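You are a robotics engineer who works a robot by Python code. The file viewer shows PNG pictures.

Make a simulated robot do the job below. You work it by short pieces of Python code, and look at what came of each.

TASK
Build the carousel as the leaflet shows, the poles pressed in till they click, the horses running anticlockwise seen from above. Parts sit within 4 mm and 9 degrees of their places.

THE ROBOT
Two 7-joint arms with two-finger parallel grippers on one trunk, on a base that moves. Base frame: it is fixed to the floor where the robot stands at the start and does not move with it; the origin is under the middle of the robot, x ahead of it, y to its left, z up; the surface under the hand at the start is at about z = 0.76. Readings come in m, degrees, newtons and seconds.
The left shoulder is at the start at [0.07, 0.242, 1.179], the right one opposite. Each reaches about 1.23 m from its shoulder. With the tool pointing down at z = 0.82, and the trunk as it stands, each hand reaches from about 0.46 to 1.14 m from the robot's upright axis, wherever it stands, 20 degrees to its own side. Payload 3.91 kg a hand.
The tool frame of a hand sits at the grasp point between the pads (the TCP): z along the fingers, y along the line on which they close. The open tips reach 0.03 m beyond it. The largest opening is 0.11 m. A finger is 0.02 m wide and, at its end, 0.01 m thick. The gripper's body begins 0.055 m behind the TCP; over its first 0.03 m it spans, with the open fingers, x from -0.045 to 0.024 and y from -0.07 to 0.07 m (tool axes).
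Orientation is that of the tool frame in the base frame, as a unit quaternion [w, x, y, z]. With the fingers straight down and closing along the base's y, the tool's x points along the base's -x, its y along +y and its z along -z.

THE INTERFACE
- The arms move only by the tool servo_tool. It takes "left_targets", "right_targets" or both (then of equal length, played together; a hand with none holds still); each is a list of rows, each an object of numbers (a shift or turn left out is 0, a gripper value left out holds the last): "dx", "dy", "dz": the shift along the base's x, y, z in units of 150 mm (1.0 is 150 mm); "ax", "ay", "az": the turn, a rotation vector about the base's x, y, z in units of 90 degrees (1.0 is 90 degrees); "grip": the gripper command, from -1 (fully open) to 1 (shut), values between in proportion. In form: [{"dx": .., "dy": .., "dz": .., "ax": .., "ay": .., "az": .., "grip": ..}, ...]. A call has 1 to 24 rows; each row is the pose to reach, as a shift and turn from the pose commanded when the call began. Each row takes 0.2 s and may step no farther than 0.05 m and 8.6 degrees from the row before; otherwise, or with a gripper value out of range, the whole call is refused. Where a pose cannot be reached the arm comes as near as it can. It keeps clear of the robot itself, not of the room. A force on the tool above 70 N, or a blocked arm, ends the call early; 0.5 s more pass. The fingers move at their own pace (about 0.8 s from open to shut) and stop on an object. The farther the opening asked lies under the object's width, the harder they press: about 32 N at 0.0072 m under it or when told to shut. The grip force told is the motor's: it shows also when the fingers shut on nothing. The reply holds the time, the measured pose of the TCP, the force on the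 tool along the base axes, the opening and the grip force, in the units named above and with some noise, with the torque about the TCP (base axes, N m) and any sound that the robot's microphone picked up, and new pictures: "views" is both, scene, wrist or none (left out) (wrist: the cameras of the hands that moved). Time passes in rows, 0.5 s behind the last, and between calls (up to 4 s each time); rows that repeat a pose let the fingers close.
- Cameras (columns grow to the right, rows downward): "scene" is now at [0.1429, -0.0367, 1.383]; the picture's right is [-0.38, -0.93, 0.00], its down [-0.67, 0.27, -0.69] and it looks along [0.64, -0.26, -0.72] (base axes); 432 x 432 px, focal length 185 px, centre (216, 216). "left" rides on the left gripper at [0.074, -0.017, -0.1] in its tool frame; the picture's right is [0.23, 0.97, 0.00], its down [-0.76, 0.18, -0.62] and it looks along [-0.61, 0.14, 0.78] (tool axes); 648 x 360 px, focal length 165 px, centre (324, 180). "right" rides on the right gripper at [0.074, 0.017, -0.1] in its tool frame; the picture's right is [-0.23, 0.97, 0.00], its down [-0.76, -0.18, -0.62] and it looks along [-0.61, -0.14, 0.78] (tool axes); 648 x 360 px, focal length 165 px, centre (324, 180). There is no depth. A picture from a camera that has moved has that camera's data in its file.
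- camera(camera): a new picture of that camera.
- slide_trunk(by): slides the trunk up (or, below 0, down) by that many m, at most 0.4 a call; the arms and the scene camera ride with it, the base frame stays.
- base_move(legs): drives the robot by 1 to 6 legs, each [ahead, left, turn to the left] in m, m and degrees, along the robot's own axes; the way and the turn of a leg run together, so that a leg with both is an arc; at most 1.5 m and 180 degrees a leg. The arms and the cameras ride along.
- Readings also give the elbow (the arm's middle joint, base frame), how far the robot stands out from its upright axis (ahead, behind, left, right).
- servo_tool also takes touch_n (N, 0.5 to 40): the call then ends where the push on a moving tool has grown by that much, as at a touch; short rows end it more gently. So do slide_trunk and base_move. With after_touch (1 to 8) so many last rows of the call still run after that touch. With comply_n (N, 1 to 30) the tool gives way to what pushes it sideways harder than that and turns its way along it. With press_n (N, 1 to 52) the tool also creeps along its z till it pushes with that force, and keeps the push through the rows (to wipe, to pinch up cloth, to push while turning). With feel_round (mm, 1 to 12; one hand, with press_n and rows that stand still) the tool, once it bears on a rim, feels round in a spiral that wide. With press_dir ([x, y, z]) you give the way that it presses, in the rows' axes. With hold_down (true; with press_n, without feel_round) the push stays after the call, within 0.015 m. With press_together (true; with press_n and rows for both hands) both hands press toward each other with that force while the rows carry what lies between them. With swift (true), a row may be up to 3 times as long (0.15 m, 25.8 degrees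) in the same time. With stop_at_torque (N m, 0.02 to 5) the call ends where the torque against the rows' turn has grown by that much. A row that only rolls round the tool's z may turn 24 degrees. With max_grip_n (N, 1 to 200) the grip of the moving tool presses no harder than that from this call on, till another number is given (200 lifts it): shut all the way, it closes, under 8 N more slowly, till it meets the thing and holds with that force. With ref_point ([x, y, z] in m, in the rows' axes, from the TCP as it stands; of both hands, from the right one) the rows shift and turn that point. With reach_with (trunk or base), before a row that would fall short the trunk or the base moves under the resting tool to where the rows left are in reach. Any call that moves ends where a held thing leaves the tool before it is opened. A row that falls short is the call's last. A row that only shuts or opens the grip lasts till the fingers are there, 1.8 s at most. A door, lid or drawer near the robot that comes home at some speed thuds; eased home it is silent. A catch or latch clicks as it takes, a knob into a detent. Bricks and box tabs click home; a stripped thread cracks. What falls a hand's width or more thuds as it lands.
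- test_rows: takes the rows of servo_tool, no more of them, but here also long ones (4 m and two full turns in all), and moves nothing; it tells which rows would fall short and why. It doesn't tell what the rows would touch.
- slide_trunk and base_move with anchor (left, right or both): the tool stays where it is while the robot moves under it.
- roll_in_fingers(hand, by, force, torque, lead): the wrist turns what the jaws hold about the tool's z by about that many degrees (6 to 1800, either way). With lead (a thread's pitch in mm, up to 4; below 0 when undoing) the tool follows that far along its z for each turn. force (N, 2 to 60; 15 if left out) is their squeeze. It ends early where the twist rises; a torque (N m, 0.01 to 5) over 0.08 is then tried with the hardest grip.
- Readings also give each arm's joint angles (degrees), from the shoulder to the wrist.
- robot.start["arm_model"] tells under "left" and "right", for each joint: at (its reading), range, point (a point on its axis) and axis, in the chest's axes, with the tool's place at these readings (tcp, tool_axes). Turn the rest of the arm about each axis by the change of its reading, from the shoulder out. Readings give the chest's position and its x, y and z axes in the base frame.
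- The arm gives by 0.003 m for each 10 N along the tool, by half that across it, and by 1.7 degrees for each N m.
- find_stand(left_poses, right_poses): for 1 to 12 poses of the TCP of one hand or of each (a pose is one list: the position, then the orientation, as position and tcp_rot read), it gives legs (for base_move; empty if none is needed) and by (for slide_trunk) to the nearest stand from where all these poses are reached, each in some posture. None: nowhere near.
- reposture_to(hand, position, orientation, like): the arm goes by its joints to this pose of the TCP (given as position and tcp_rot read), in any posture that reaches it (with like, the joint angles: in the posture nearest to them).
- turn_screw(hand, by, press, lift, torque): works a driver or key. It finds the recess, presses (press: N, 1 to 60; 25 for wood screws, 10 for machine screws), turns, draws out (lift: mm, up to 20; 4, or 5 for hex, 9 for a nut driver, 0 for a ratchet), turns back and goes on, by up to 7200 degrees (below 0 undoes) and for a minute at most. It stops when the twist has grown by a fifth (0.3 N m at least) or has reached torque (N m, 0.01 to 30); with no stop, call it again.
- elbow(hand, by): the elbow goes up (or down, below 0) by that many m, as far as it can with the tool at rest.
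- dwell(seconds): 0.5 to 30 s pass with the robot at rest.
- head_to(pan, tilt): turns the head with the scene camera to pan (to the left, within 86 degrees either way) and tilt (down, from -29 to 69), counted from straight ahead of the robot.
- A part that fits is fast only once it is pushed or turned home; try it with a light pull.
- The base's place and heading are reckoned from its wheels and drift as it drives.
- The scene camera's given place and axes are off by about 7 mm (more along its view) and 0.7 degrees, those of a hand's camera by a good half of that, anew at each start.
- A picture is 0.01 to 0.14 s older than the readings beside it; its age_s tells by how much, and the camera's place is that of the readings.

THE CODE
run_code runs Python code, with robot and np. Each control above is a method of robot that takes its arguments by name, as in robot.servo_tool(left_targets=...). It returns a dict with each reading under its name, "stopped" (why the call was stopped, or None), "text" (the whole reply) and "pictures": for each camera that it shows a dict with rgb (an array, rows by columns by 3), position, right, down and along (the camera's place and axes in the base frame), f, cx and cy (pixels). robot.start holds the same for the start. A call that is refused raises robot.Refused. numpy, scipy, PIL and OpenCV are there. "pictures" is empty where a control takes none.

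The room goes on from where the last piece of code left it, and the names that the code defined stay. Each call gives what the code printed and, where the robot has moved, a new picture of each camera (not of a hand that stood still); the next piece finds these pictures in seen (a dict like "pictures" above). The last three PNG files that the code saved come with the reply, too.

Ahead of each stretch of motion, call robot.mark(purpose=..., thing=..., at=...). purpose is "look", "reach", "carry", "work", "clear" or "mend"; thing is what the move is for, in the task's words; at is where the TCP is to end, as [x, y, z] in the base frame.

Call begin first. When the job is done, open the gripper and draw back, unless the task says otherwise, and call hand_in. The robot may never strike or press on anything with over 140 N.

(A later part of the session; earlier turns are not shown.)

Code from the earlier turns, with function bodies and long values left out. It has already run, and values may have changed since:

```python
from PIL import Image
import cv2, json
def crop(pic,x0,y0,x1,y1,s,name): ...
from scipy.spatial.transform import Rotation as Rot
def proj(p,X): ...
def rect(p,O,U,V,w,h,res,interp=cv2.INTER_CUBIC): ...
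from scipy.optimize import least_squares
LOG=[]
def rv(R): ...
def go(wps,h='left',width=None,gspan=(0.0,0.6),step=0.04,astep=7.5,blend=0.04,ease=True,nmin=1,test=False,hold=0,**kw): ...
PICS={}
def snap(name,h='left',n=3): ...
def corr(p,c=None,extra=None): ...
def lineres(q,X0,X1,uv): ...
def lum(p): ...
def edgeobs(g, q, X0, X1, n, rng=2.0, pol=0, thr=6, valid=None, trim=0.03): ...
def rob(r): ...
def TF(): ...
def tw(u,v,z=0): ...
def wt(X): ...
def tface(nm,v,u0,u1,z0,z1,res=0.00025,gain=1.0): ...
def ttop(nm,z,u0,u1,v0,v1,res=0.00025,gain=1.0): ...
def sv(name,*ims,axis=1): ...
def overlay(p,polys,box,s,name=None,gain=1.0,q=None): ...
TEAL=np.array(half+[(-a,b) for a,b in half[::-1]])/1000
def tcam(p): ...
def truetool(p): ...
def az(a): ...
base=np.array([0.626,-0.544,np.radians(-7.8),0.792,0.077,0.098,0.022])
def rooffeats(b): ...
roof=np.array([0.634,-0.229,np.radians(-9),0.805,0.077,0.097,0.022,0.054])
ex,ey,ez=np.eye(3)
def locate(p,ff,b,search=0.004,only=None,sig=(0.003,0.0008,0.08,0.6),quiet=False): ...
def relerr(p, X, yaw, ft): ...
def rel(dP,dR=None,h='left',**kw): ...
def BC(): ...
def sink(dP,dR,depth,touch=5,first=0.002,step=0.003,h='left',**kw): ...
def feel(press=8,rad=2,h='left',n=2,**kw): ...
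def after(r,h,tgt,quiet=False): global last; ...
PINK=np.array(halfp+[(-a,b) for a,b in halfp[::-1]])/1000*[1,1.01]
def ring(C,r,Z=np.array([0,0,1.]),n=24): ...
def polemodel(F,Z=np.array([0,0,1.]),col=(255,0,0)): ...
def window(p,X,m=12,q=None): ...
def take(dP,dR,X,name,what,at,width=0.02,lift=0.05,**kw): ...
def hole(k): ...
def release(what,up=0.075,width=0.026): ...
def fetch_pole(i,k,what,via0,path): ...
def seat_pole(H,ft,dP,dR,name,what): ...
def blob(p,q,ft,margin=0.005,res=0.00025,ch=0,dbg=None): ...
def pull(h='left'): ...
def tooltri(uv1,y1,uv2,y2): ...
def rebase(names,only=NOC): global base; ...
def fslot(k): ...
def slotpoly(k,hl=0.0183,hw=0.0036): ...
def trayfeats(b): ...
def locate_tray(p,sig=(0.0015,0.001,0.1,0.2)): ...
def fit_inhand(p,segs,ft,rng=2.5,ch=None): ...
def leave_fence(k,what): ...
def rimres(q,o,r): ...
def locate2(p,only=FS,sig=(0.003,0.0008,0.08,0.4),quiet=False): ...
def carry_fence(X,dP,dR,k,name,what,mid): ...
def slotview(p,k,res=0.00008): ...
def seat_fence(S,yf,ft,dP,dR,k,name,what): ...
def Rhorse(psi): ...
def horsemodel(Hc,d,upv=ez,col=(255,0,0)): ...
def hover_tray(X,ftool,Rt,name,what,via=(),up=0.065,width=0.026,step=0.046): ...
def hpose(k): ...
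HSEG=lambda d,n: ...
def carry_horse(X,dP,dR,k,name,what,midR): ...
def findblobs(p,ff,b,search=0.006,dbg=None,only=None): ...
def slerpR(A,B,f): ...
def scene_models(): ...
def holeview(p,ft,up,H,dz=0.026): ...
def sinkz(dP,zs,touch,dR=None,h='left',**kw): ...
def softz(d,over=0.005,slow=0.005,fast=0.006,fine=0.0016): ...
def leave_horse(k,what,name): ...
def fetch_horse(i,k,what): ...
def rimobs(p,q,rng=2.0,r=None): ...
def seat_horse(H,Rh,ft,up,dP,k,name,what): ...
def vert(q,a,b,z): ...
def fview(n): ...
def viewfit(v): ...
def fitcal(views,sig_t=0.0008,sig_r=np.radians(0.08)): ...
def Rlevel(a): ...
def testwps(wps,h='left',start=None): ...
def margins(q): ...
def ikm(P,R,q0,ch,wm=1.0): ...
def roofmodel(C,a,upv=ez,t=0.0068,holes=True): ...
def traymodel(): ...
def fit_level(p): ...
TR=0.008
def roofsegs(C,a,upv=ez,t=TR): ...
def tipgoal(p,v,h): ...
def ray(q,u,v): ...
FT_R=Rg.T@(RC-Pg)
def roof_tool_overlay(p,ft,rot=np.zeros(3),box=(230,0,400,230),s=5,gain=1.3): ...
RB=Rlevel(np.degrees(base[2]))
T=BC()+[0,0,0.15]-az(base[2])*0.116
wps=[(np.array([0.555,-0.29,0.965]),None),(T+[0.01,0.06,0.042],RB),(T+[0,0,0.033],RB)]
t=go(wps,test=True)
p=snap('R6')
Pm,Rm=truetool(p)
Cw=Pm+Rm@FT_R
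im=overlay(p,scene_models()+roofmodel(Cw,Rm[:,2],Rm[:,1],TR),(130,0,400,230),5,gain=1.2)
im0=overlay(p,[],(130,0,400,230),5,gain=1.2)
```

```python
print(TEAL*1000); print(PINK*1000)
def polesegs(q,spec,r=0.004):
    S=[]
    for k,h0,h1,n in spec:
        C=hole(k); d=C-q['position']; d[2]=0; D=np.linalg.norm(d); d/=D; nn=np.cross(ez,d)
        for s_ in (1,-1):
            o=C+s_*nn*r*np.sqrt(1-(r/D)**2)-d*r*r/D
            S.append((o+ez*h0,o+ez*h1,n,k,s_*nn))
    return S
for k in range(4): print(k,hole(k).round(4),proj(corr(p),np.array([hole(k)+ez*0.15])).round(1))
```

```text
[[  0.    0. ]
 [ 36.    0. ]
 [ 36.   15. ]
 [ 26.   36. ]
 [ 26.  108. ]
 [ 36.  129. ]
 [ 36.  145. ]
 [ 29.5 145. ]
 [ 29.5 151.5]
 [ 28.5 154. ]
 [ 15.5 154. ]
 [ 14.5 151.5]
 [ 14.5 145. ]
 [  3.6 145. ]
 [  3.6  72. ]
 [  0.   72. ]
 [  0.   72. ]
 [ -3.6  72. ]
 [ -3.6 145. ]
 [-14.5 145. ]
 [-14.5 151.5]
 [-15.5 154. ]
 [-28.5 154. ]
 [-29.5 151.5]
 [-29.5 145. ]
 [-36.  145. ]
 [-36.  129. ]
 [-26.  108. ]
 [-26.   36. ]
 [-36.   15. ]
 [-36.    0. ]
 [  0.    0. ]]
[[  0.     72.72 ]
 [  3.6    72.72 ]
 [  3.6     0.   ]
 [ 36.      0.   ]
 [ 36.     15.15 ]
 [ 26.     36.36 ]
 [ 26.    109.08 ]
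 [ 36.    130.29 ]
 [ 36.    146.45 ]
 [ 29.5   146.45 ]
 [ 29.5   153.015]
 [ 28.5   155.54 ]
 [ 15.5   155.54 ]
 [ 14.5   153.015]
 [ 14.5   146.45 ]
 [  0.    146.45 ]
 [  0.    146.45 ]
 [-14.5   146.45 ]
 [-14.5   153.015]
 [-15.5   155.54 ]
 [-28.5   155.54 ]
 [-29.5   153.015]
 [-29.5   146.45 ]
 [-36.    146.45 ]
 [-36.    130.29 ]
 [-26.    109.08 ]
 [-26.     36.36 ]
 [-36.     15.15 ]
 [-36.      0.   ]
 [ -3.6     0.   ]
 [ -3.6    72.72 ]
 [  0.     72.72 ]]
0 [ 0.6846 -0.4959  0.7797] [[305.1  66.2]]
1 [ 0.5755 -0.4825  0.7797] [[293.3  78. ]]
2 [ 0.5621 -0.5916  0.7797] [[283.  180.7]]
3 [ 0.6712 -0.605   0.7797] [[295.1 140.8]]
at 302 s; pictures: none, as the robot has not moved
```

```python
def fit_under(p,hmax=0.156,quiet=False):
    g=lum(p); x=np.r_[np.zeros(6),0.0]; sg=np.r_[np.radians([0.2,0.2,0.5]),0.003,0.003,0.003,0.0004]
    Ub=az(base[2]-np.pi/2); Vb=-az(base[2]); B=BC()
    Tl=TEAL*[1,1.01]
    for rng in (2.0,1.0):
        q=corr(p,None,x[:6])
        S=polesegs(q,[(0,0.105,hmax,5),(1,0.112,hmax,8),(2,0.105,hmax-0.004,6)])
        # teal: left edge (front face / back face silhouette) and right edge
        for (u0,h0,u1,h1,sv_) in [(-0.026,0.075,-0.026,0.107,-1),(0.036,0.131,0.036,0.145,1),(0.026,0.075,0.026,0.107,1),(-0.026,0.109,-0.036,0.130,-1),(0.026,0.109,0.036,0.130,1)]:
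            S.append((B+Ub*u0+ez*h0+Vb*0.003*sv_,B+Ub*u1+ez*h1+Vb*0.003*sv_,3,9,np.zeros(3)))
        obs=[(a,b,nn,edgeobs(g,q,a,b,n,rng,0,8,trim=0.05)) for a,b,n,k,nn in S]
        def f(x):
            q=corr(p,None,x[:6])
            return np.r_[np.concatenate([rob(lineres(q,a+nn*x[6]+(b-a)*o[:,:1],a+nn*x[6]+(b-a)*o[:,1:2],o[:,2:4])/0.2) for a,b,nn,o in obs if len(o)]),x/sg]
        s=least_squares(f,x,x_scale=0.001); x=s.x
    cov=np.linalg.inv(s.jac.T@s.jac)
    p['extra']=x[:6]
    if not quiet:
        print('under fit',[len(o[3]) for o in obs],'rms',np.sqrt((f(x)**2).mean()).round(2),np.degrees(x[:3]).round(2),(x[3:]*1000).round(1),'sd',np.degrees(np.sqrt(np.diag(cov))[:3]).round(2),(np.sqrt(np.diag(cov))[3:]*1000).round(1))
        q=corr(p)
        for a,b,nn,o in obs:
            if len(o): print('   ',lineres(q,a+nn*x[6]+(b-a)*o[:,:1],a+nn*x[6]+(b-a)*o[:,1:2],o[:,2:4]).round(2))
fit_under(p)
Pm,Rm=truetool(p); Cw=Pm+Rm@FT_R
print('roof centre off',((Cw-BC())*1000).round(1),'turn',np.degrees(rv(RB@Rm.T)).round(2))
im=overlay(p,scene_models()+roofmodel(Cw,Rm[:,2],Rm[:,1],TR),(230,30,370,210),7,gain=1.2)
Image.fromarray(im).save('r6a.png')
```

```text
under fit [5, 5, 8, 8, 6, 5, 3, 3, 3, 3, 3] rms 0.96 [-0.01  0.14  0.12] [ 0.3 -0.6 -1.8 -0.2] sd [0.12 0.18 0.04] [0.2 0.1 0.8 0. ]
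    [-0.24  0.06 -0.03  0.08 -0.01]
    [-0.02 -0.01  0.    0.01 -0.08]
    [-0.08  0.83  0.94 -0.06 -0.05  0.05  0.16 -0.03]
    [ 0.43  0.04 -0.05 -0.14 -0.03 -0.12 -0.11 -0.11]
    [-0.06 -0.45 -0.25 -0.25 -0.14 -0.24]
    [ 0.3   0.3   0.81 -0.08 -0.18]
    [-0.45 -0.44 -0.13]
    [0.35 0.15 0.35]
    [0.11 0.21 0.32]
    [-0.04 -0.03  0.18]
    [ 0.05  0.16 -0.04]
roof centre off [  0.2   3.  182.4] turn [ 0.05 -0.3   0.01]
at 302 s; pictures: r6a.png
```

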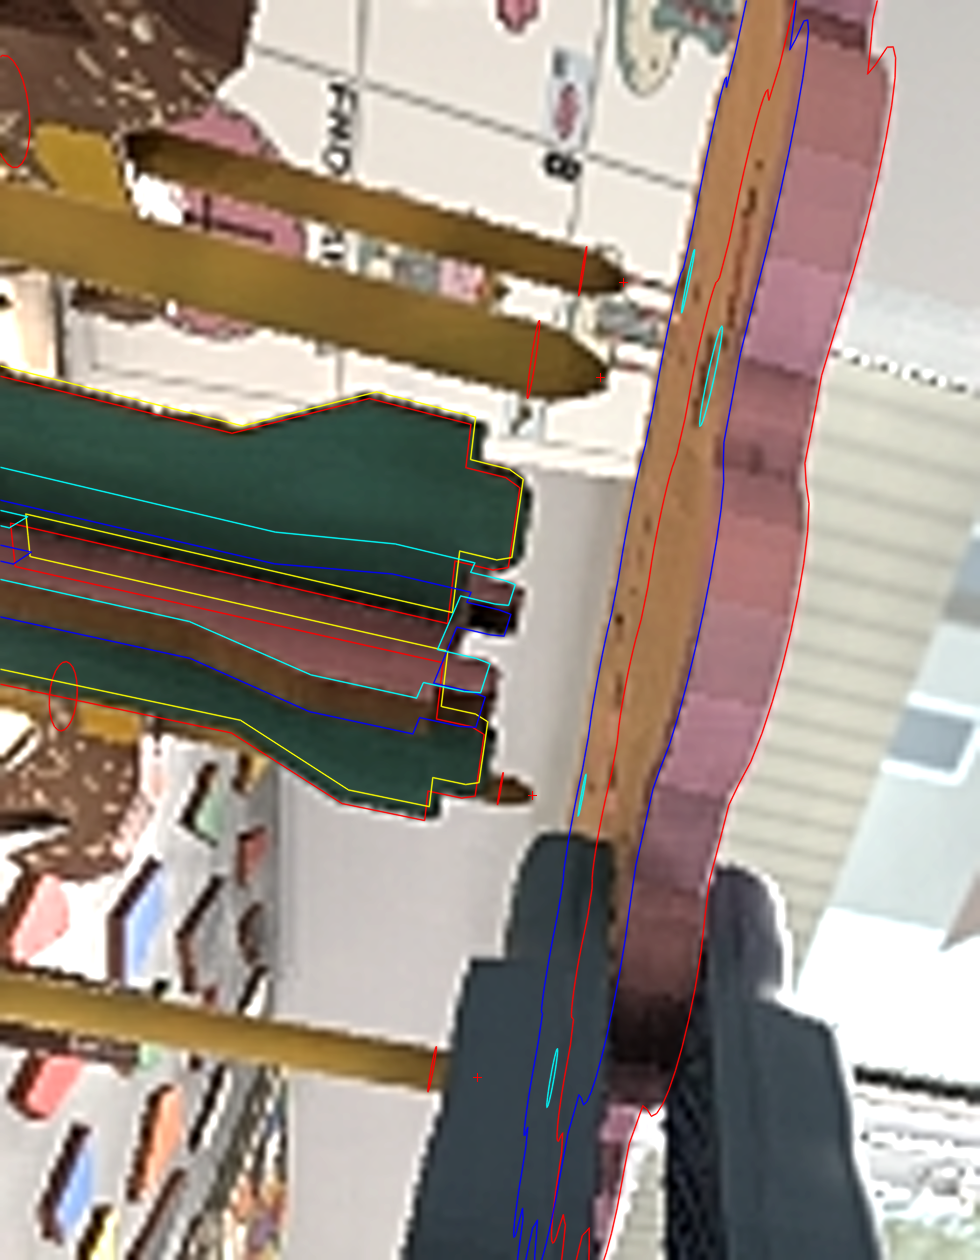

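```python
C=np.array([roof[0],roof[1],roof[3]])
L=[]
for k,pp in PICS.items():
    if pp.get('h')!='left' or k.startswith('R'): continue
    q=corr(pp); X=np.array([C+0.115*az(a) for a in np.radians(np.arange(0,360,15))])
    if ((X-q['position'])@q['along']).min()<0.03: continue
    uv=proj(q,X); ins=((uv[:,0]>0)&(uv[:,0]<648)&(uv[:,1]>0)&(uv[:,1]<225)).mean()
    L.append((round(float(np.linalg.norm(C-q['position'])),3),k,round(ins,2),q['position'].round(3).tolist(),pp.get('extra') is not None))
for l in sorted(L)[:25]: print(l)
print([(l[0],l[2].round(3)) for l in LOG[:0]])
```

```text
(0.258, 'F3_d', np.float64(0.33), [0.72, -0.439, 0.915], True)
(0.266, 'F3_c', np.float64(0.46), [0.722, -0.441, 0.927], True)
(0.268, 'F3_b', np.float64(0.5), [0.723, -0.44, 0.932], True)
(0.27, 'D2', np.float64(0.83), [0.78, -0.155, 1.013], True)
(0.274, 'F3_a', np.float64(0.58), [0.724, -0.438, 0.946], True)
(0.283, 'H0_g', np.float64(0.21), [0.669, 0.002, 0.962], True)
(0.286, 'H1_g', np.float64(0.21), [0.717, -0.007, 0.962], True)
(0.287, 'P1_g', np.float64(1.0), [0.787, -0.115, 1.013], True)
(0.308, 'P2_g', np.float64(1.0), [0.792, -0.073, 1.012], True)
(0.313, 'H1_d', np.float64(0.0), [0.576, -0.462, 0.998], True)
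(0.32, 'H0_h', np.float64(0.38), [0.669, 0.006, 1.016], True)
(0.325, 'B1', np.float64(0.42), [0.638, -0.304, 1.114], True)
(0.325, 'H1_h', np.float64(0.38), [0.72, -0.001, 1.016], True)
(0.326, 'D1', np.float64(0.88), [0.781, -0.152, 1.08], True)
(0.333, 'P3_g', np.float64(0.92), [0.8, -0.035, 1.013], True)
(0.338, 'F0_g', np.float64(0.0), [0.585, 0.088, 0.914], True)
(0.34, 'P1_h', np.float64(1.0), [0.786, -0.113, 1.079], True)
(0.345, 'H0_d', np.float64(0.25), [0.707, -0.499, 0.996], True)
(0.358, 'P2_h', np.float64(1.0), [0.794, -0.074, 1.079], True)
(0.361, 'H1_c', np.float64(0.17), [0.578, -0.46, 1.069], True)
(0.362, 'F0_h', np.float64(0.25), [0.585, 0.091, 0.967], True)
(0.364, 'H2_g', np.float64(0.0), [0.683, 0.096, 0.961], True)
(0.368, 'H3_g', np.float64(0.0), [0.732, 0.089, 0.961], True)
(0.372, 'C2', np.float64(0.67), [0.809, 0.025, 1.009], True)
(0.374, 'B6', np.float64(0.0), [0.641, -0.438, 1.107], True)
[]
at 302 s; pictures: none, as the robot has not moved
```

```python
d_=az(roof[2]); n_=np.cross(ez,d_)
outs=[]
for nm in ('P1_g','D2'):
    q=corr(PICS[nm]); res=0.00025; h=0.125
    im=rect(q,C+d_*h+n_*h,-n_,-d_,2*h,2*h,res).astype(np.uint8).copy()
    top=roofmodel(C-ez*TR/2,roof[2],ez,TR,False)[0][0]
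    uv=np.c_[(h-(top-C)@n_)/res,(h-(top-C)@d_)/res]
    for u in uv[::2]: cv2.circle(im,tuple(np.round(u).astype(int).tolist()),1,(0,0,255),-1)
    for F in rooffeats(roof):
        u=np.array([(h-(F[0]-C)@n_)/res,(h-(F[0]-C)@d_)/res]); cv2.drawMarker(im,tuple(np.round(u).astype(int).tolist()),(0,255,0),cv2.MARKER_CROSS,9,1)
    Image.fromarray(im).save('top_%s.png'%nm)
```

```text
at 302 s; pictures: top_P1_g.png, top_D2.png
```

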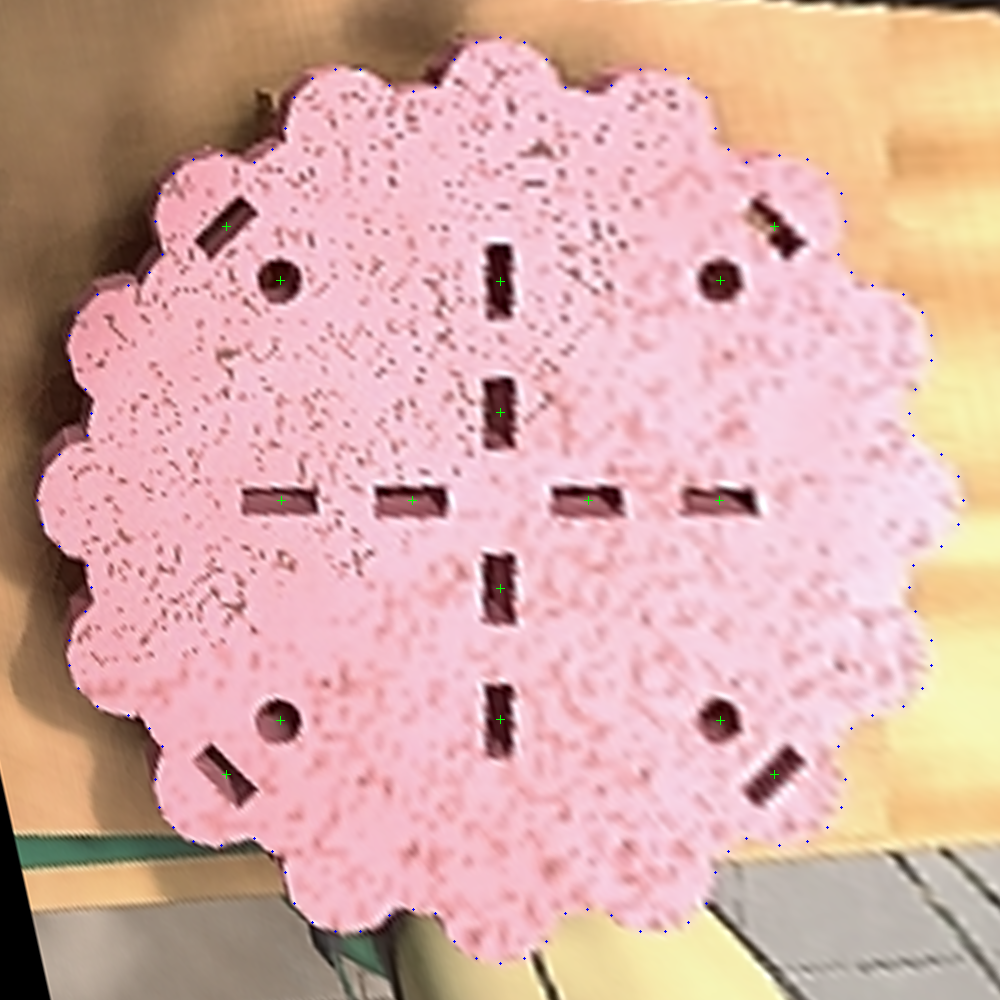

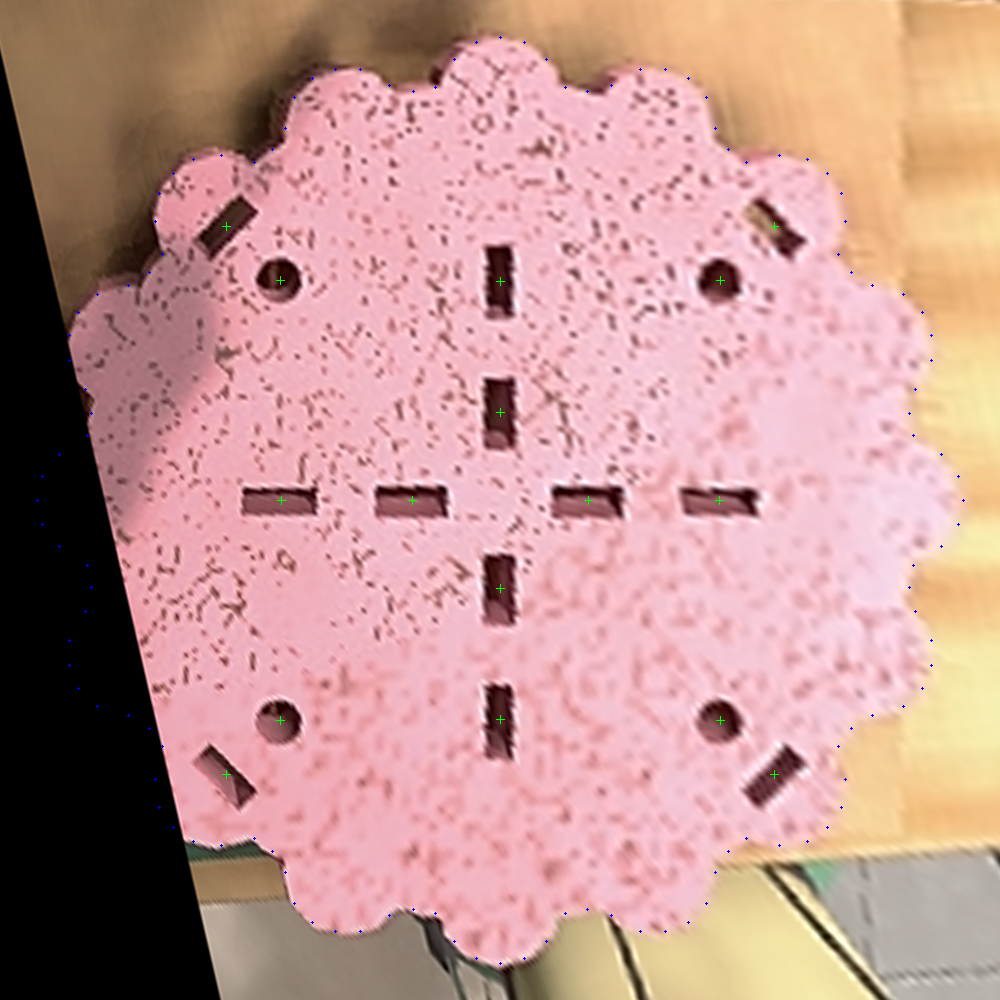

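```python
def pano(pp,a0,a1,e0,e1,res=0.05,gain=1.3):
    q=tcam(pp); A=np.radians(np.arange(a0,a1,res)); E=np.tan(np.radians(np.arange(e1,e0,-res)))
    D=np.stack([-np.sin(A)[None,:]+0*E[:,None],E[:,None]+0*A[None,:],np.cos(A)[None,:]+0*E[:,None]],-1)
    uv=proj(q,(q['position']+D).reshape(-1,3)).reshape(len(E),len(A),2).astype(np.float32)
    im=cv2.remap(pp['rgb'],uv[...,0],uv[...,1],cv2.INTER_CUBIC)
    im=np.clip(im*gain,0,255).astype(np.uint8)
    def to(X):
        d=np.atleast_2d(X)-q['position']; a=np.degrees(np.arctan2(-d[:,0],d[:,2])); e=np.degrees(np.arctan(d[:,1]/np.hypot(d[:,0],d[:,2])))
        return np.c_[(a-a0)/res,(e1-e)/res]
    return im,to
def rimpts(ft,y,rs=0.0152,rc=0.1005,rb=0.1042):
    out=[]
    for k in range(16):
        a=k*np.pi/8; ph=np.arccos((rb**2-rc**2-rs**2)/(2*rc*rs))
        t=a+np.linspace(-ph,ph,25)
        out.append(ft+np.c_[rc*np.sin(a)+rs*np.sin(t),np.full(25,y),rc*np.cos(a)+rs*np.cos(t)])
    return np.concatenate(out)
rows=[]
for dz,tt in ((0,0.008),(0.004,0.009),(None,0)):
    im,to=pano(PICS['R6'],-15,62,0,13)
    if dz is not None:
        for y,c in ((tt/2,(255,0,0)),(-tt/2,(0,0,255))):
            cv2.polylines(im,[np.round(to(rimpts(FT_R+[0,0,dz],y))*16).astype(np.int32)],False,c,1,cv2.LINE_AA,4)
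    rows.append(im)
im,to=pano(PICS['R5'],-15,62,0,13); rows.append(im)
sv('pano.png',*rows,axis=0)
```

```text
at 302 s; pictures: pano.png
```

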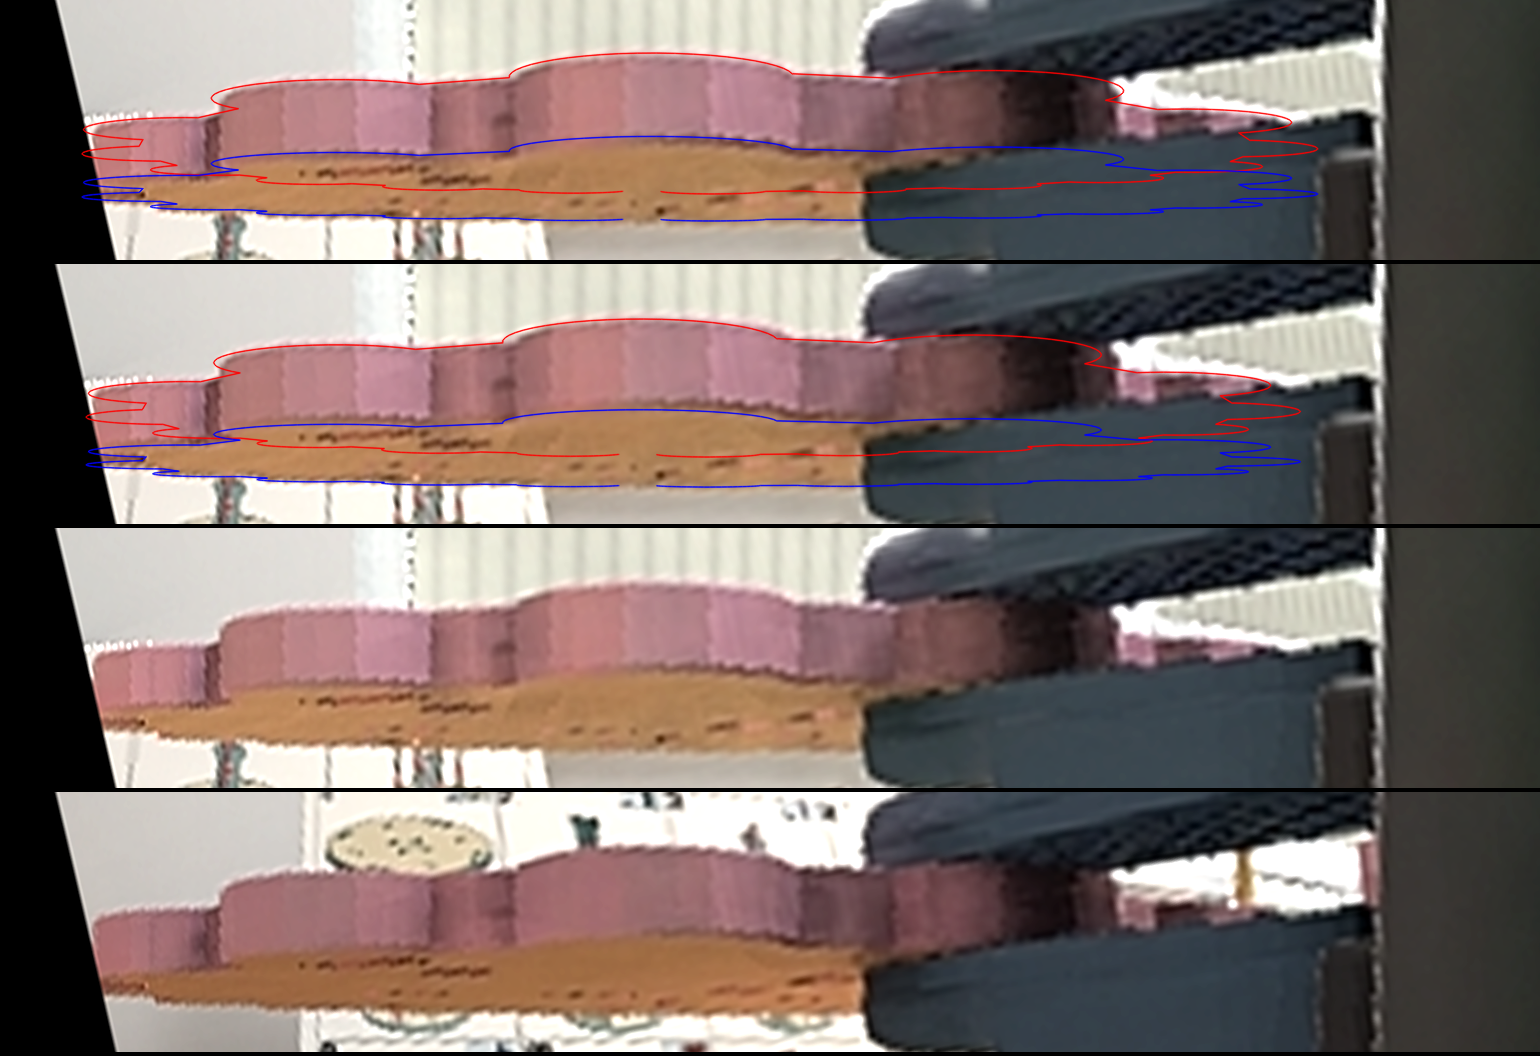

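```python
qc=tcam(PICS['R6']); cp=qc['position']
def bear(X): d=np.atleast_2d(X)-cp; return (np.degrees(np.arctan2(-d[:,0],d[:,2]))+15)/0.05
def scal(x,k,radial):
    ft=FT_R+[x[0],0,x[1]]; a=np.pi-k*np.pi/8+x[2]; rs,rc=x[3],x[4]
    t=(a if radial else x[2])+np.arange(12)*np.pi/6+x[6]
    return ft+np.c_[rc*np.sin(a)+rs*np.sin(t),np.zeros(12),rc*np.cos(a)+rs*np.cos(t)],ft,a
def cusp(x,k,side,radial):
    V,ft,a=scal(x,k,radial); r=np.linalg.norm(V-ft,axis=1)-x[5]; out=[]
    for i in range(12):
        j=(i+1)%12
        if r[i]*r[j]<0: out.append(V[i]+(V[j]-V[i])*r[i]/(r[i]-r[j]))
    b=np.sort(bear(np.array(out))); return b[0] if side<0 else b[-1]
def resid(x,radial):
    R=[]
    def near(k,obs):
        V,ft,a=scal(x,k,radial); c=V.mean(0); vis=((V-c)@(cp-c))>0; b=bear(V[vis]); return [b[np.argmin(abs(b-o))]-o for o in obs]
    R+=near(2,[283,356])+near(1,[552,625,708])+near(0,[922,1003,1075])
    R+=[bear(scal(x,2,radial)[0]).min()-220,bear(scal(x,0,radial)[0]).max()-1117]
    R+=[cusp(x,2,1,radial)-431,cusp(x,1,-1,radial)-515,cusp(x,1,1,radial)-800,cusp(x,0,-1,radial)-893]
    ft=FT_R+[x[0],0,x[1]]; a=np.pi-np.pi/4+x[2]
    R+=[(bear(ft+0.0778*np.array([np.sin(a),0,np.cos(a)]))[0]-456)/2]
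    return np.r_[np.array(R)/2.5,x[0]/0.003,x[1]/0.004,x[2]/np.radians(0.25),(x[3]-0.0153)/0.0006,(x[4]+x[3]-0.1158)/0.0005,(x[5]-0.104)/0.001]
for radial in (0,1):
    for ph in np.radians([0,7.5,15,22.5]):
        s=least_squares(resid,np.r_[0,0.001,0,0.0153,0.1005,0.104,ph],args=(radial,),x_scale=0.001)
        sd=np.sqrt(np.diag(np.linalg.inv(s.jac.T@s.jac)))
        print(radial,round(s.cost,1),(s.x[[0,1,3,4,5]]*1000).round(1),np.degrees(s.x[[2,6]]).round(2),(sd[:2]*1000).round(1))
```

```text
0 3.7 [ -0.9   1.6  15.9  99.8 104.1] [0.14 0.41] [0.4 0.8]
0 3.7 [ -0.9   1.6  15.9  99.8 104.1] [0.14 0.41] [0.4 0.8]
0 3.7 [ -0.9   1.6  15.9  99.8 104.1] [0.14 0.41] [0.4 0.8]
0 3.7 [ -0.9   1.6  15.9  99.8 104.1] [ 0.14 30.41] [0.4 0.8]
1 36.7 [ -0.2  -0.4  15.  101.1 103.1] [ 0.07 -5.8 ] [0.4 0.8]
1 196.0 [ -3.6   2.2  16.4  98.8 104.6] [-1.32  1.66] [0.4 0.9]
1 216.8 [-1.000e-01  5.000e+00  1.500e+01  1.005e+02  1.044e+02] [ 1.28 15.83] [0.4 0.9]
1 36.7 [ -0.2  -0.4  15.  101.1 103.1] [ 0.07 24.2 ] [0.4 0.8]
at 302 s; pictures: none, as the robot has not moved
```

```python
FT_R=FT_R+[-0.0009,0,0.0016]; ROT_R=Rot.from_rotvec([0,np.radians(0.14),0]).as_matrix()
RBr=RB@ROT_R.T
dP,dR=relerr(p,BC()+[0,0,0.176],RBr,FT_R)
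rel(dP,dR,step=0.004,hold=1)
p=snap('R7'); fit_under(p)
dP,dR=relerr(p,BC()+[0,0,0.151],RBr,FT_R)
Pm,Rm=truetool(p); Cw=Pm+Rm@FT_R
im=overlay(p,scene_models()+roofmodel(Cw,Rm[:,2],Rm[:,1],TR),(250,30,370,210),7,gain=1.2); im0=overlay(p,[],(250,30,370,210),7,gain=1.2)
sv('r7.png',im,im0)
```

```text
point off [1.7 1.9 6.4] turn needed [ 0.05 -0.3  -0.13]
t303.0 l P[ 0.5066 -0.5293  0.9567] err[0.1 1.9 1. ] ang[-0.15  0.54 -0.09] F[-0.8, 0.5, -2.8] M[0.06, 0.27, 0.0] w0.0087 g32.1 q[  57   28 -108  131  -44 -102    4]  
under fit [5, 5, 8, 8, 5, 4, 3, 3, 3, 3, 3] rms 0.81 [0.09 0.01 0.08] [ 1.  -0.6 -1.7 -0.2] sd [0.11 0.18 0.04] [0.2 0.1 0.8 0. ]
    [ 0.12  0.02 -0.09 -0.09 -0.1 ]
    [ 0.06  0.05 -0.05 -0.05 -0.05]
    [ 0.12 -0.09  0.01 -0.1   0.7  -0.01 -0.01 -0.02]
    [ 0.03 -0.07 -0.07  0.13 -0.07  0.02  0.02  0.02]
    [-0.61 -0.12 -0.02 -0.02 -0.03]
    [-0.54  0.05 -0.05 -0.05]
    [-0.26 -0.26 -0.27]
    [0.42 0.32 0.41]
    [0.34 0.34 0.43]
    [-0.04  0.06  0.05]
    [-0.14  0.16  0.15]
  point off [ 0.3 -0.6 24.6] turn needed [ 0.01 -0.2  -0.13]
at 303 s; pictures: scene, left, r7.png
```

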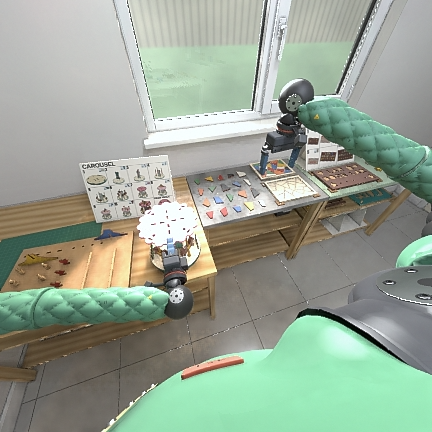

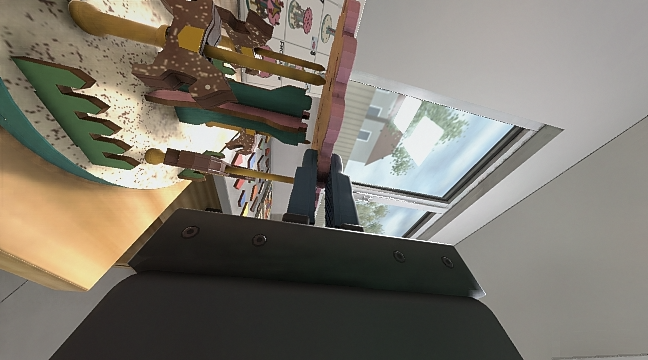

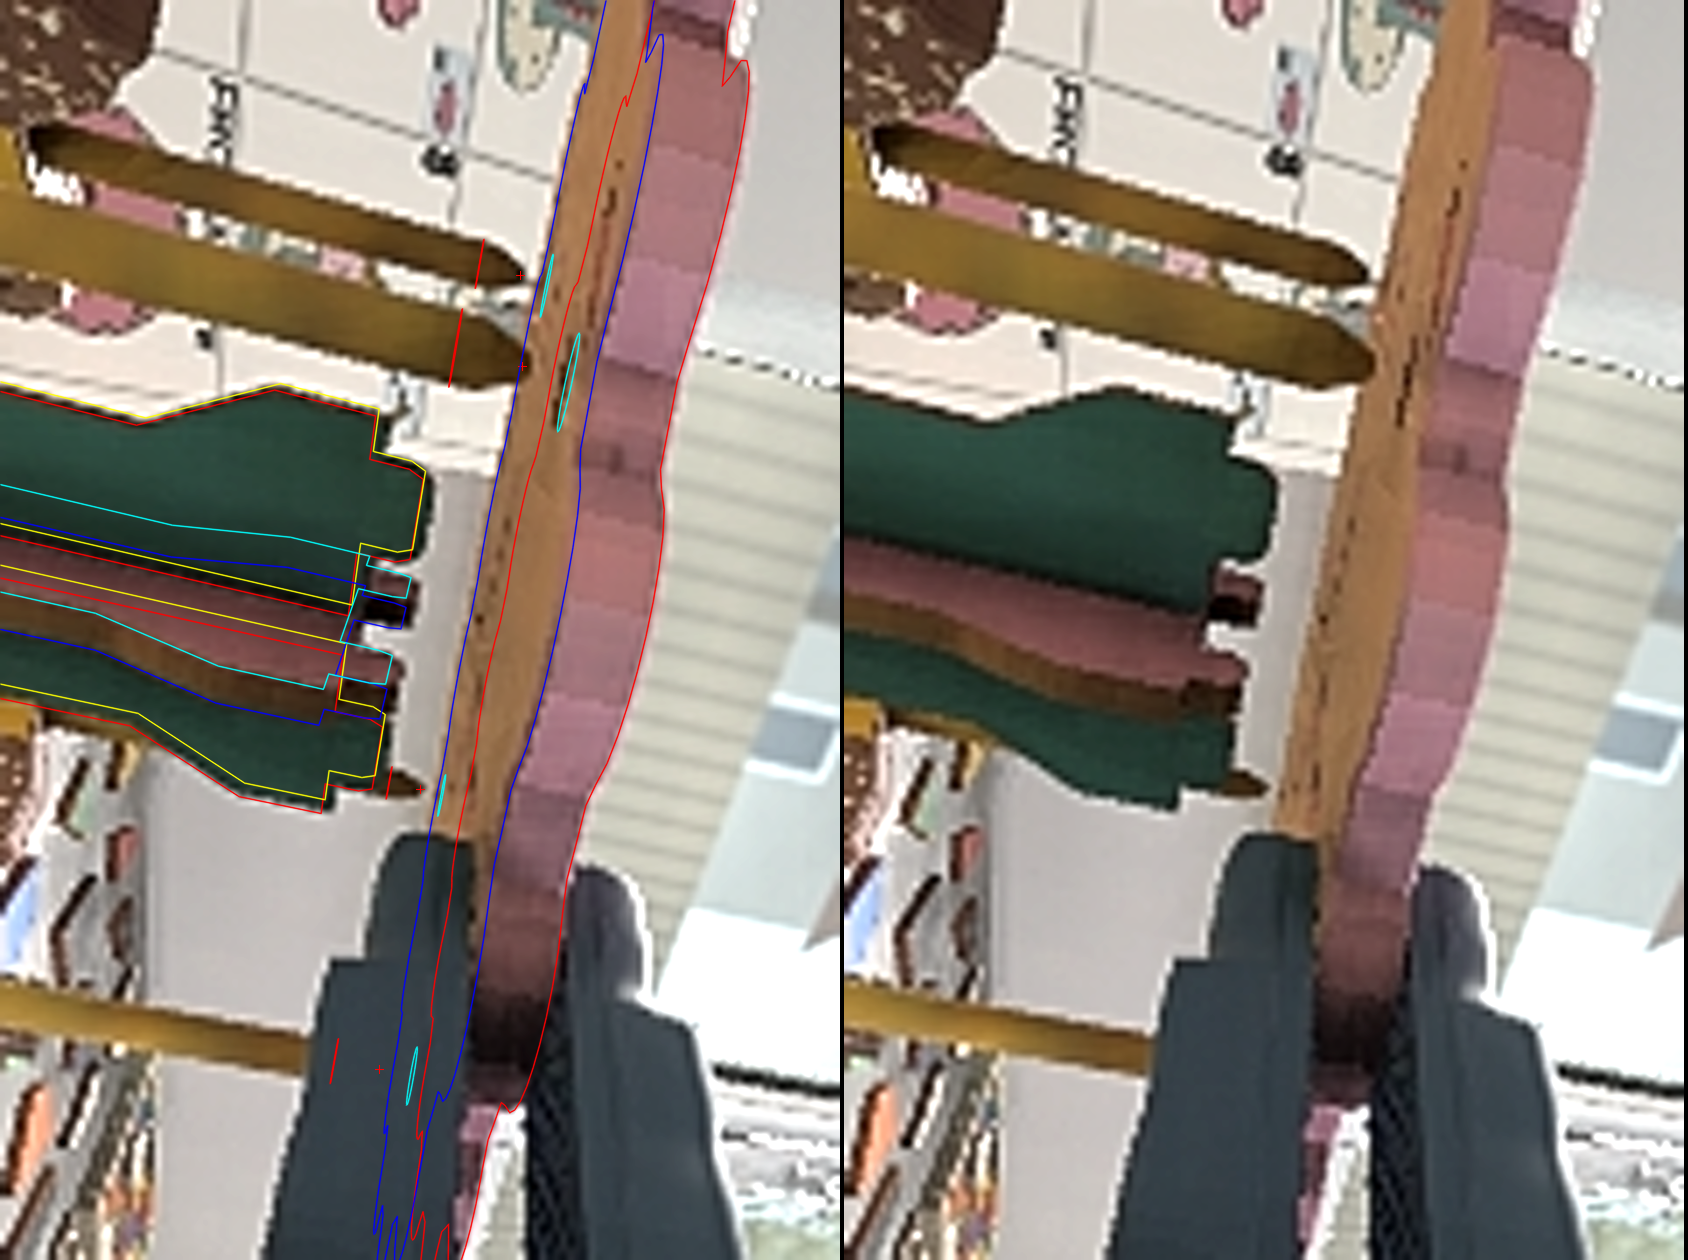

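```python
sink(dP,dR,-dP[2]+0.003,touch=4.5,step=0.003)
p=snap('R8')
try: fit_under(p,hmax=0.135)
except Exception as e: print(e)
dP,dR=relerr(p,BC()+[0,0,0.151],RBr,FT_R)
Pm,Rm=truetool(p); Cw=Pm+Rm@FT_R
im=overlay(p,scene_models()+roofmodel(Cw,Rm[:,2],Rm[:,1],TR),(250,10,370,190),7,gain=1.2); im0=overlay(p,[],(250,10,370,190),7,gain=1.2)
sv('r8.png',im,im0)
pr=snap('R8r','right'); crop(pr,440,0,648,150,6,'r8r.png')
```

```text
t305.7 l P[ 0.5067 -0.5292  0.9334] err[0. 0. 0.] ang[0. 0. 0.] F[-0.8, 0.0, -0.2] M[0.03, 0.03, 0.02] w0.0087 g31.9 q[  56   28 -109  128  -46 -101    5] | STOP: stopped in row 10 (left hand): the force on the tool changed by as much as was asked; the commanded pose now lies on the row's lin 
under fit [5, 5, 7, 8, 6, 6, 3, 3, 3, 3, 3] rms 0.73 [ 0.13 -0.05  0.13] [ 1.  -1.  -0.6 -0.2] sd [0.14 0.18 0.04] [0.2 0.1 0.8 0. ]
    [-0.03 -0.03 -0.03 -0.03 -0.03]
    [ 0.03  0.03  0.03  0.03 -0.07]
    [ 0.04  0.14  0.24 -0.16 -0.06  0.04  0.04]
    [ 0.01  0.01  0.01 -0.09  0.01  0.01  0.01 -0.09]
    [-0.17 -0.07 -0.27  0.03 -0.27  0.03]
    [-0.08  0.12 -0.08  0.02 -0.08  0.02]
    [-0.22 -0.22 -0.22]
    [0.39 0.39 0.49]
    [0.48 0.38 0.48]
    [-0.11 -0.01  0.09]
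    [-0.42  0.08  0.09]
  point off [-0.9 -0.7  2.8] turn needed [-0.31  1.02 -0.15]
at 306 s; pictures: scene, left, r8.png, r8r.png
```

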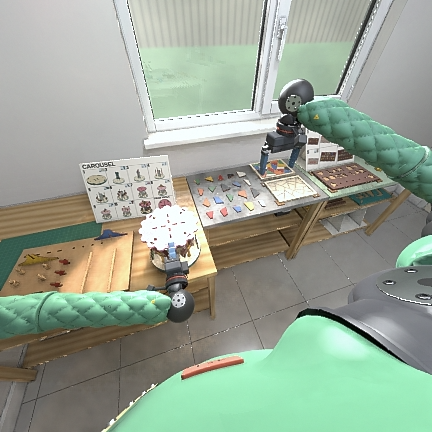

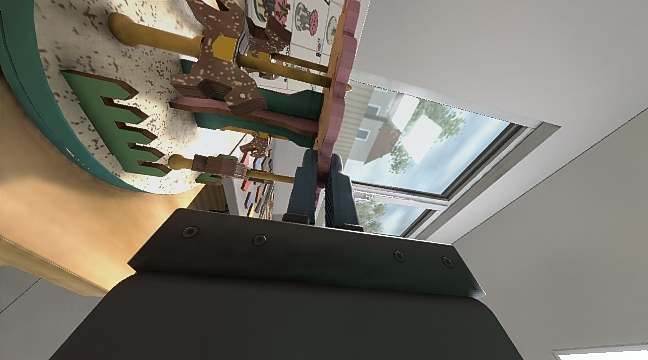

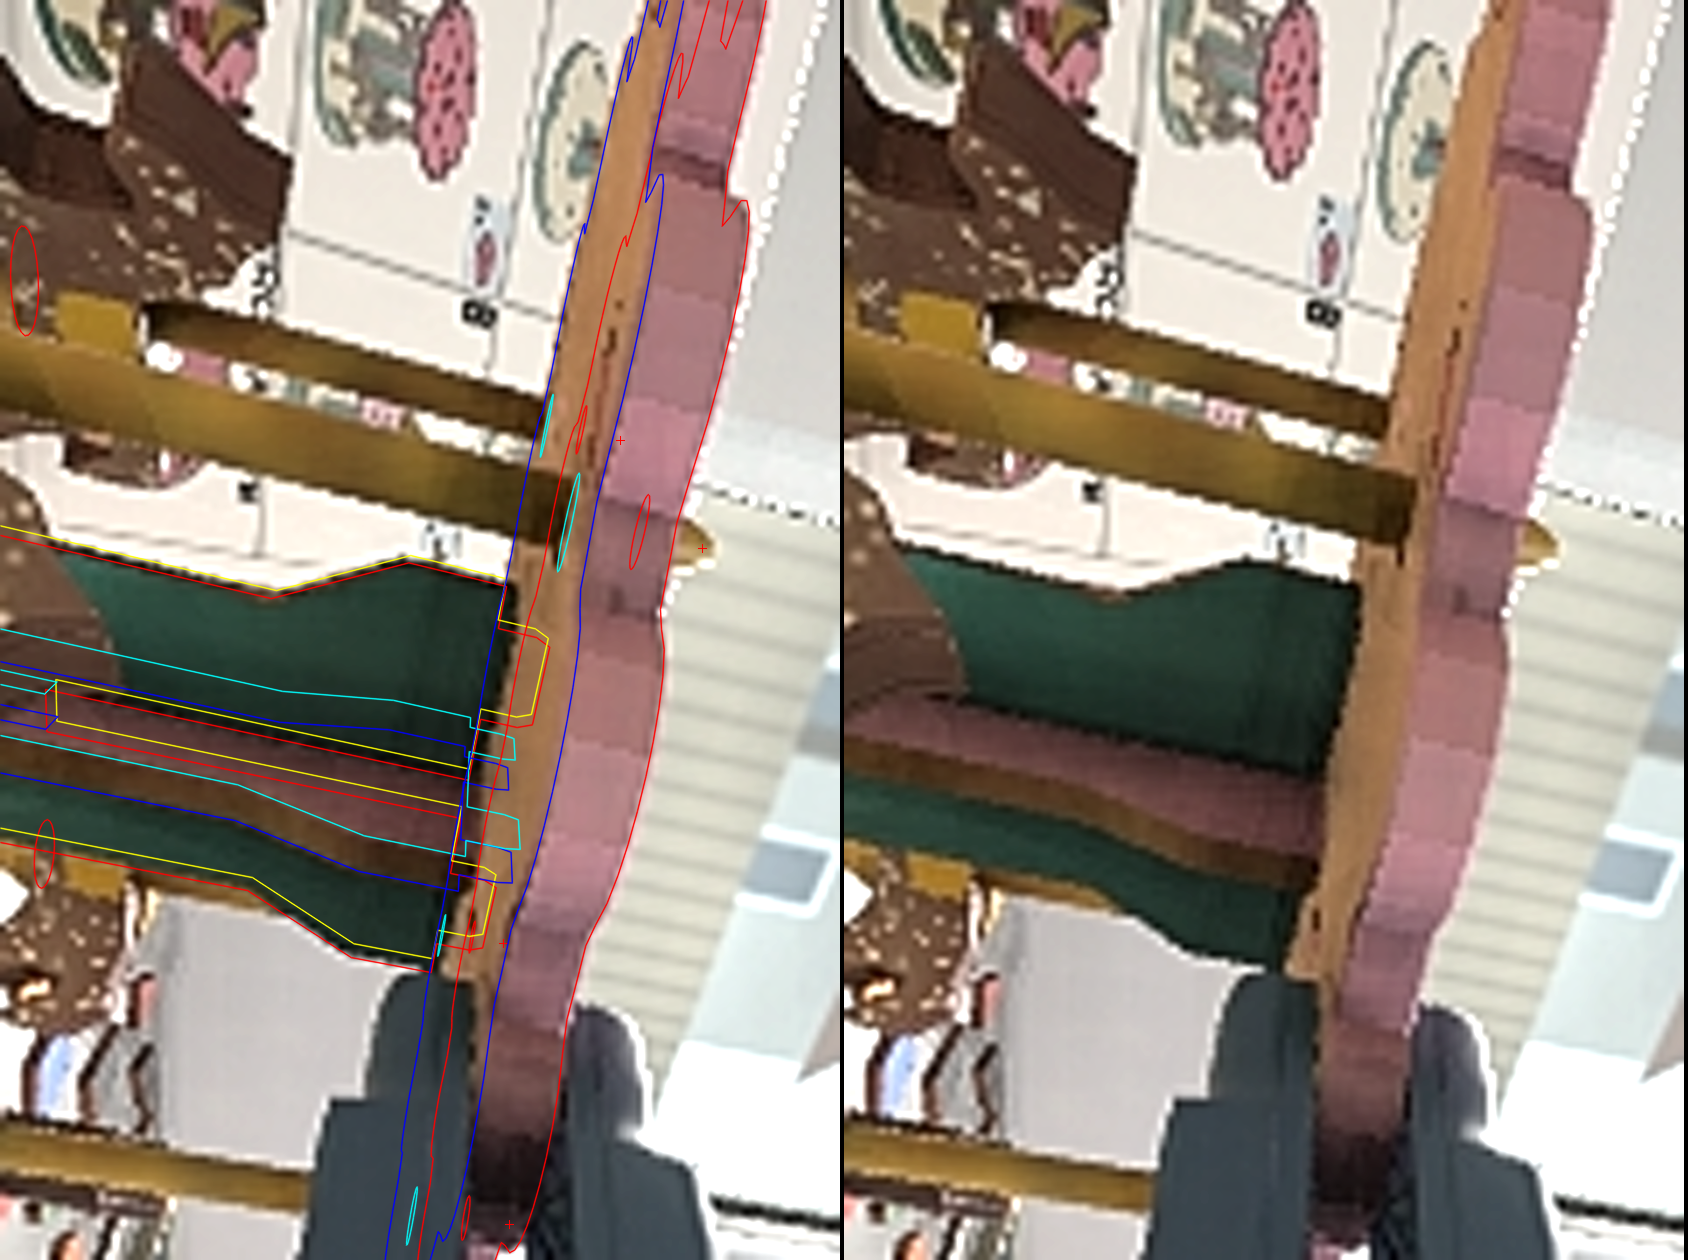

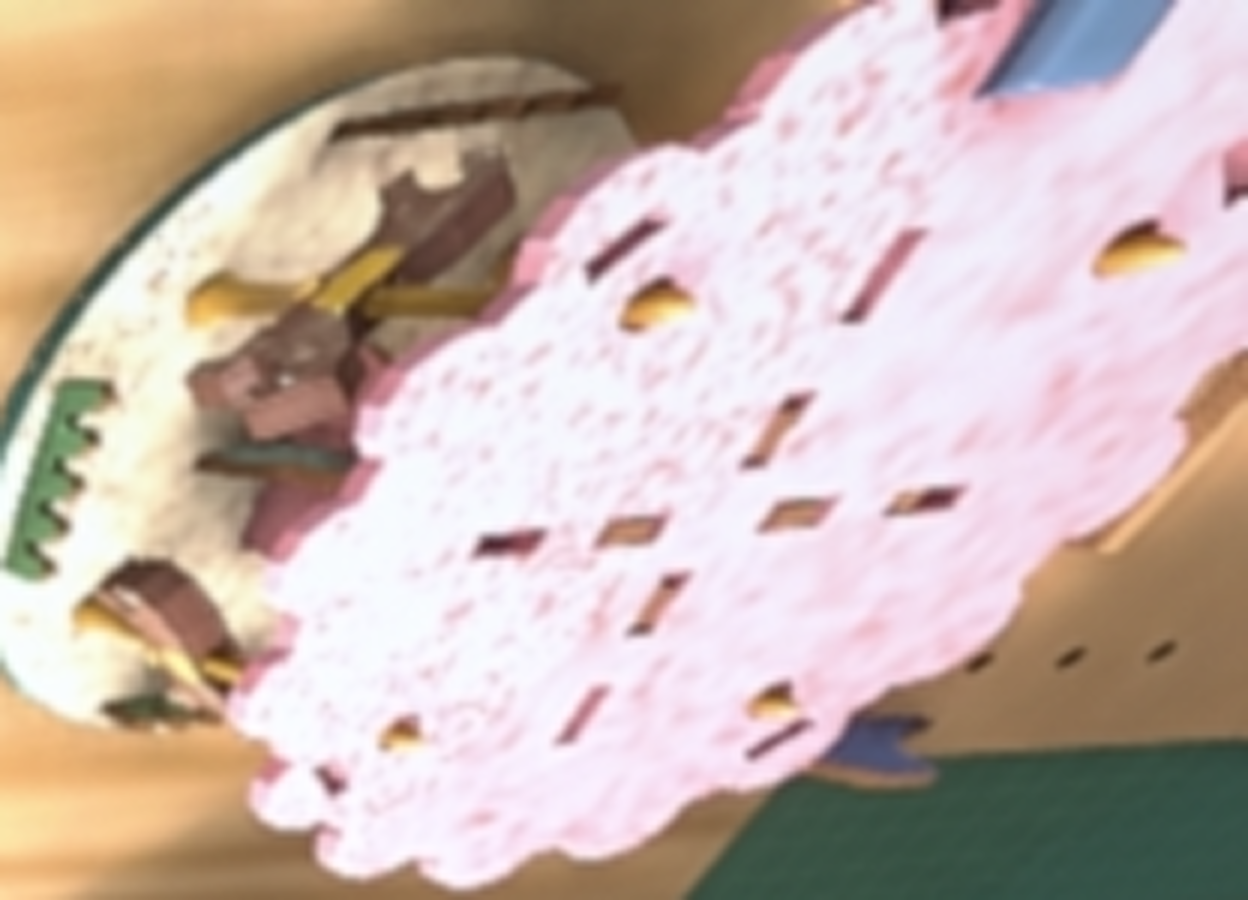

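```python
def views(X,n=10,minang=0):
    L=[]
    O,U,V=TF()
    for k,pp in PICS.items():
        if pp.get('h')!='left': continue
        q=corr(pp); Xs=np.atleast_2d(X)
        if ((Xs-q['position'])@q['along']).min()<0.03: continue
        uv=proj(q,Xs); ins=((uv[:,0]>0)&(uv[:,0]<648)&(uv[:,1]>0)&(uv[:,1]<215)).mean()
        if ins>0.9: L.append((round(float(np.linalg.norm(Xs.mean(0)-q['position'])),3),k,(wt(q['position'])*1000).round(0).tolist(),pp.get('extra') is not None))
    for l in sorted(L)[:n]: print(l)
views(np.array([tw(0.016,0.086,0),tw(0.169,0.086,0),tw(0.093,0.086,0.045)]),24)
print()
views(np.array([tw(0.30,0.019,0),tw(0.455,0.019,0),tw(0.38,0.019,0.045)]),14)
```

```text
(0.232, 'H1_h', [123.0, 143.0, 237.0], True)
(0.238, 'H3_h', [31.0, 143.0, 238.0], True)
(0.24, 'F0_g', [57.0, 290.0, 135.0], True)
(0.247, 'A4', [-25.0, 59.0, 230.0], True)
(0.247, 'A5', [-25.0, 59.0, 230.0], True)
(0.25, 'H0_h', [124.0, 194.0, 238.0], True)
(0.256, 'F1_h', [222.0, 220.0, 190.0], True)
(0.256, 'H2_h', [29.0, 195.0, 238.0], True)
(0.272, 'F0_h', [54.0, 291.0, 189.0], True)
(0.282, 'A6', [-25.0, 58.0, 270.0], True)
(0.352, 'A3', [-22.0, 64.0, 347.0], True)
(0.432, 'A1', [326.0, 73.0, 378.0], True)
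(0.555, 'L1', [496.0, -7.0, 385.0], True)
(0.649, 'C8', [650.0, 189.0, 332.0], True)
(0.714, 'C5', [692.0, 207.0, 384.0], True)
(0.732, 'C4', [692.0, 207.0, 417.0], True)

(0.251, 'D2', [265.0, 60.0, 235.0], True)
(0.271, 'P1_g', [225.0, 59.0, 235.0], True)
(0.297, 'P2_g', [183.0, 61.0, 234.0], True)
(0.311, 'D1', [263.0, 59.0, 301.0], True)
(0.318, 'H0_d', [616.0, 76.0, 218.0], True)
(0.328, 'P1_h', [222.0, 60.0, 301.0], True)
(0.349, 'P2_h', [183.0, 59.0, 301.0], True)
(0.359, 'H0_c', [618.0, 76.0, 276.0], True)
(0.371, 'A1', [326.0, 73.0, 378.0], True)
(0.371, 'P3_h', [143.0, 62.0, 299.0], True)
(0.389, 'L1', [496.0, -7.0, 385.0], True)
(0.397, 'R3', [283.0, 404.0, 1.0], True)
(0.401, 'R4', [282.0, 408.0, 1.0], False)
(0.404, 'H0_b', [618.0, 77.0, 335.0], True)
at 306 s; pictures: none, as the robot has not moved
```

```python
sv('y1.png',*[tface(nm,0.0895,0.0,0.19,-0.005,0.06,res=0.0002,gain=1.2) for nm in ('F0_g','F0_h','F1_h','H2_h')],axis=0)
sv('y2.png',*[ttop(nm,0.0,0.0,0.19,0.06,0.11,res=0.0002,gain=1.2) for nm in ('A4','H1_h','H3_h','A1')],axis=0)
sv('b1.png',*[tface(nm,0.022,0.285,0.475,-0.005,0.06,res=0.0002,gain=1.2) for nm in ('R3','R5','D2')],axis=0)
```

```text
at 306 s; pictures: y1.png, y2.png, b1.png
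```

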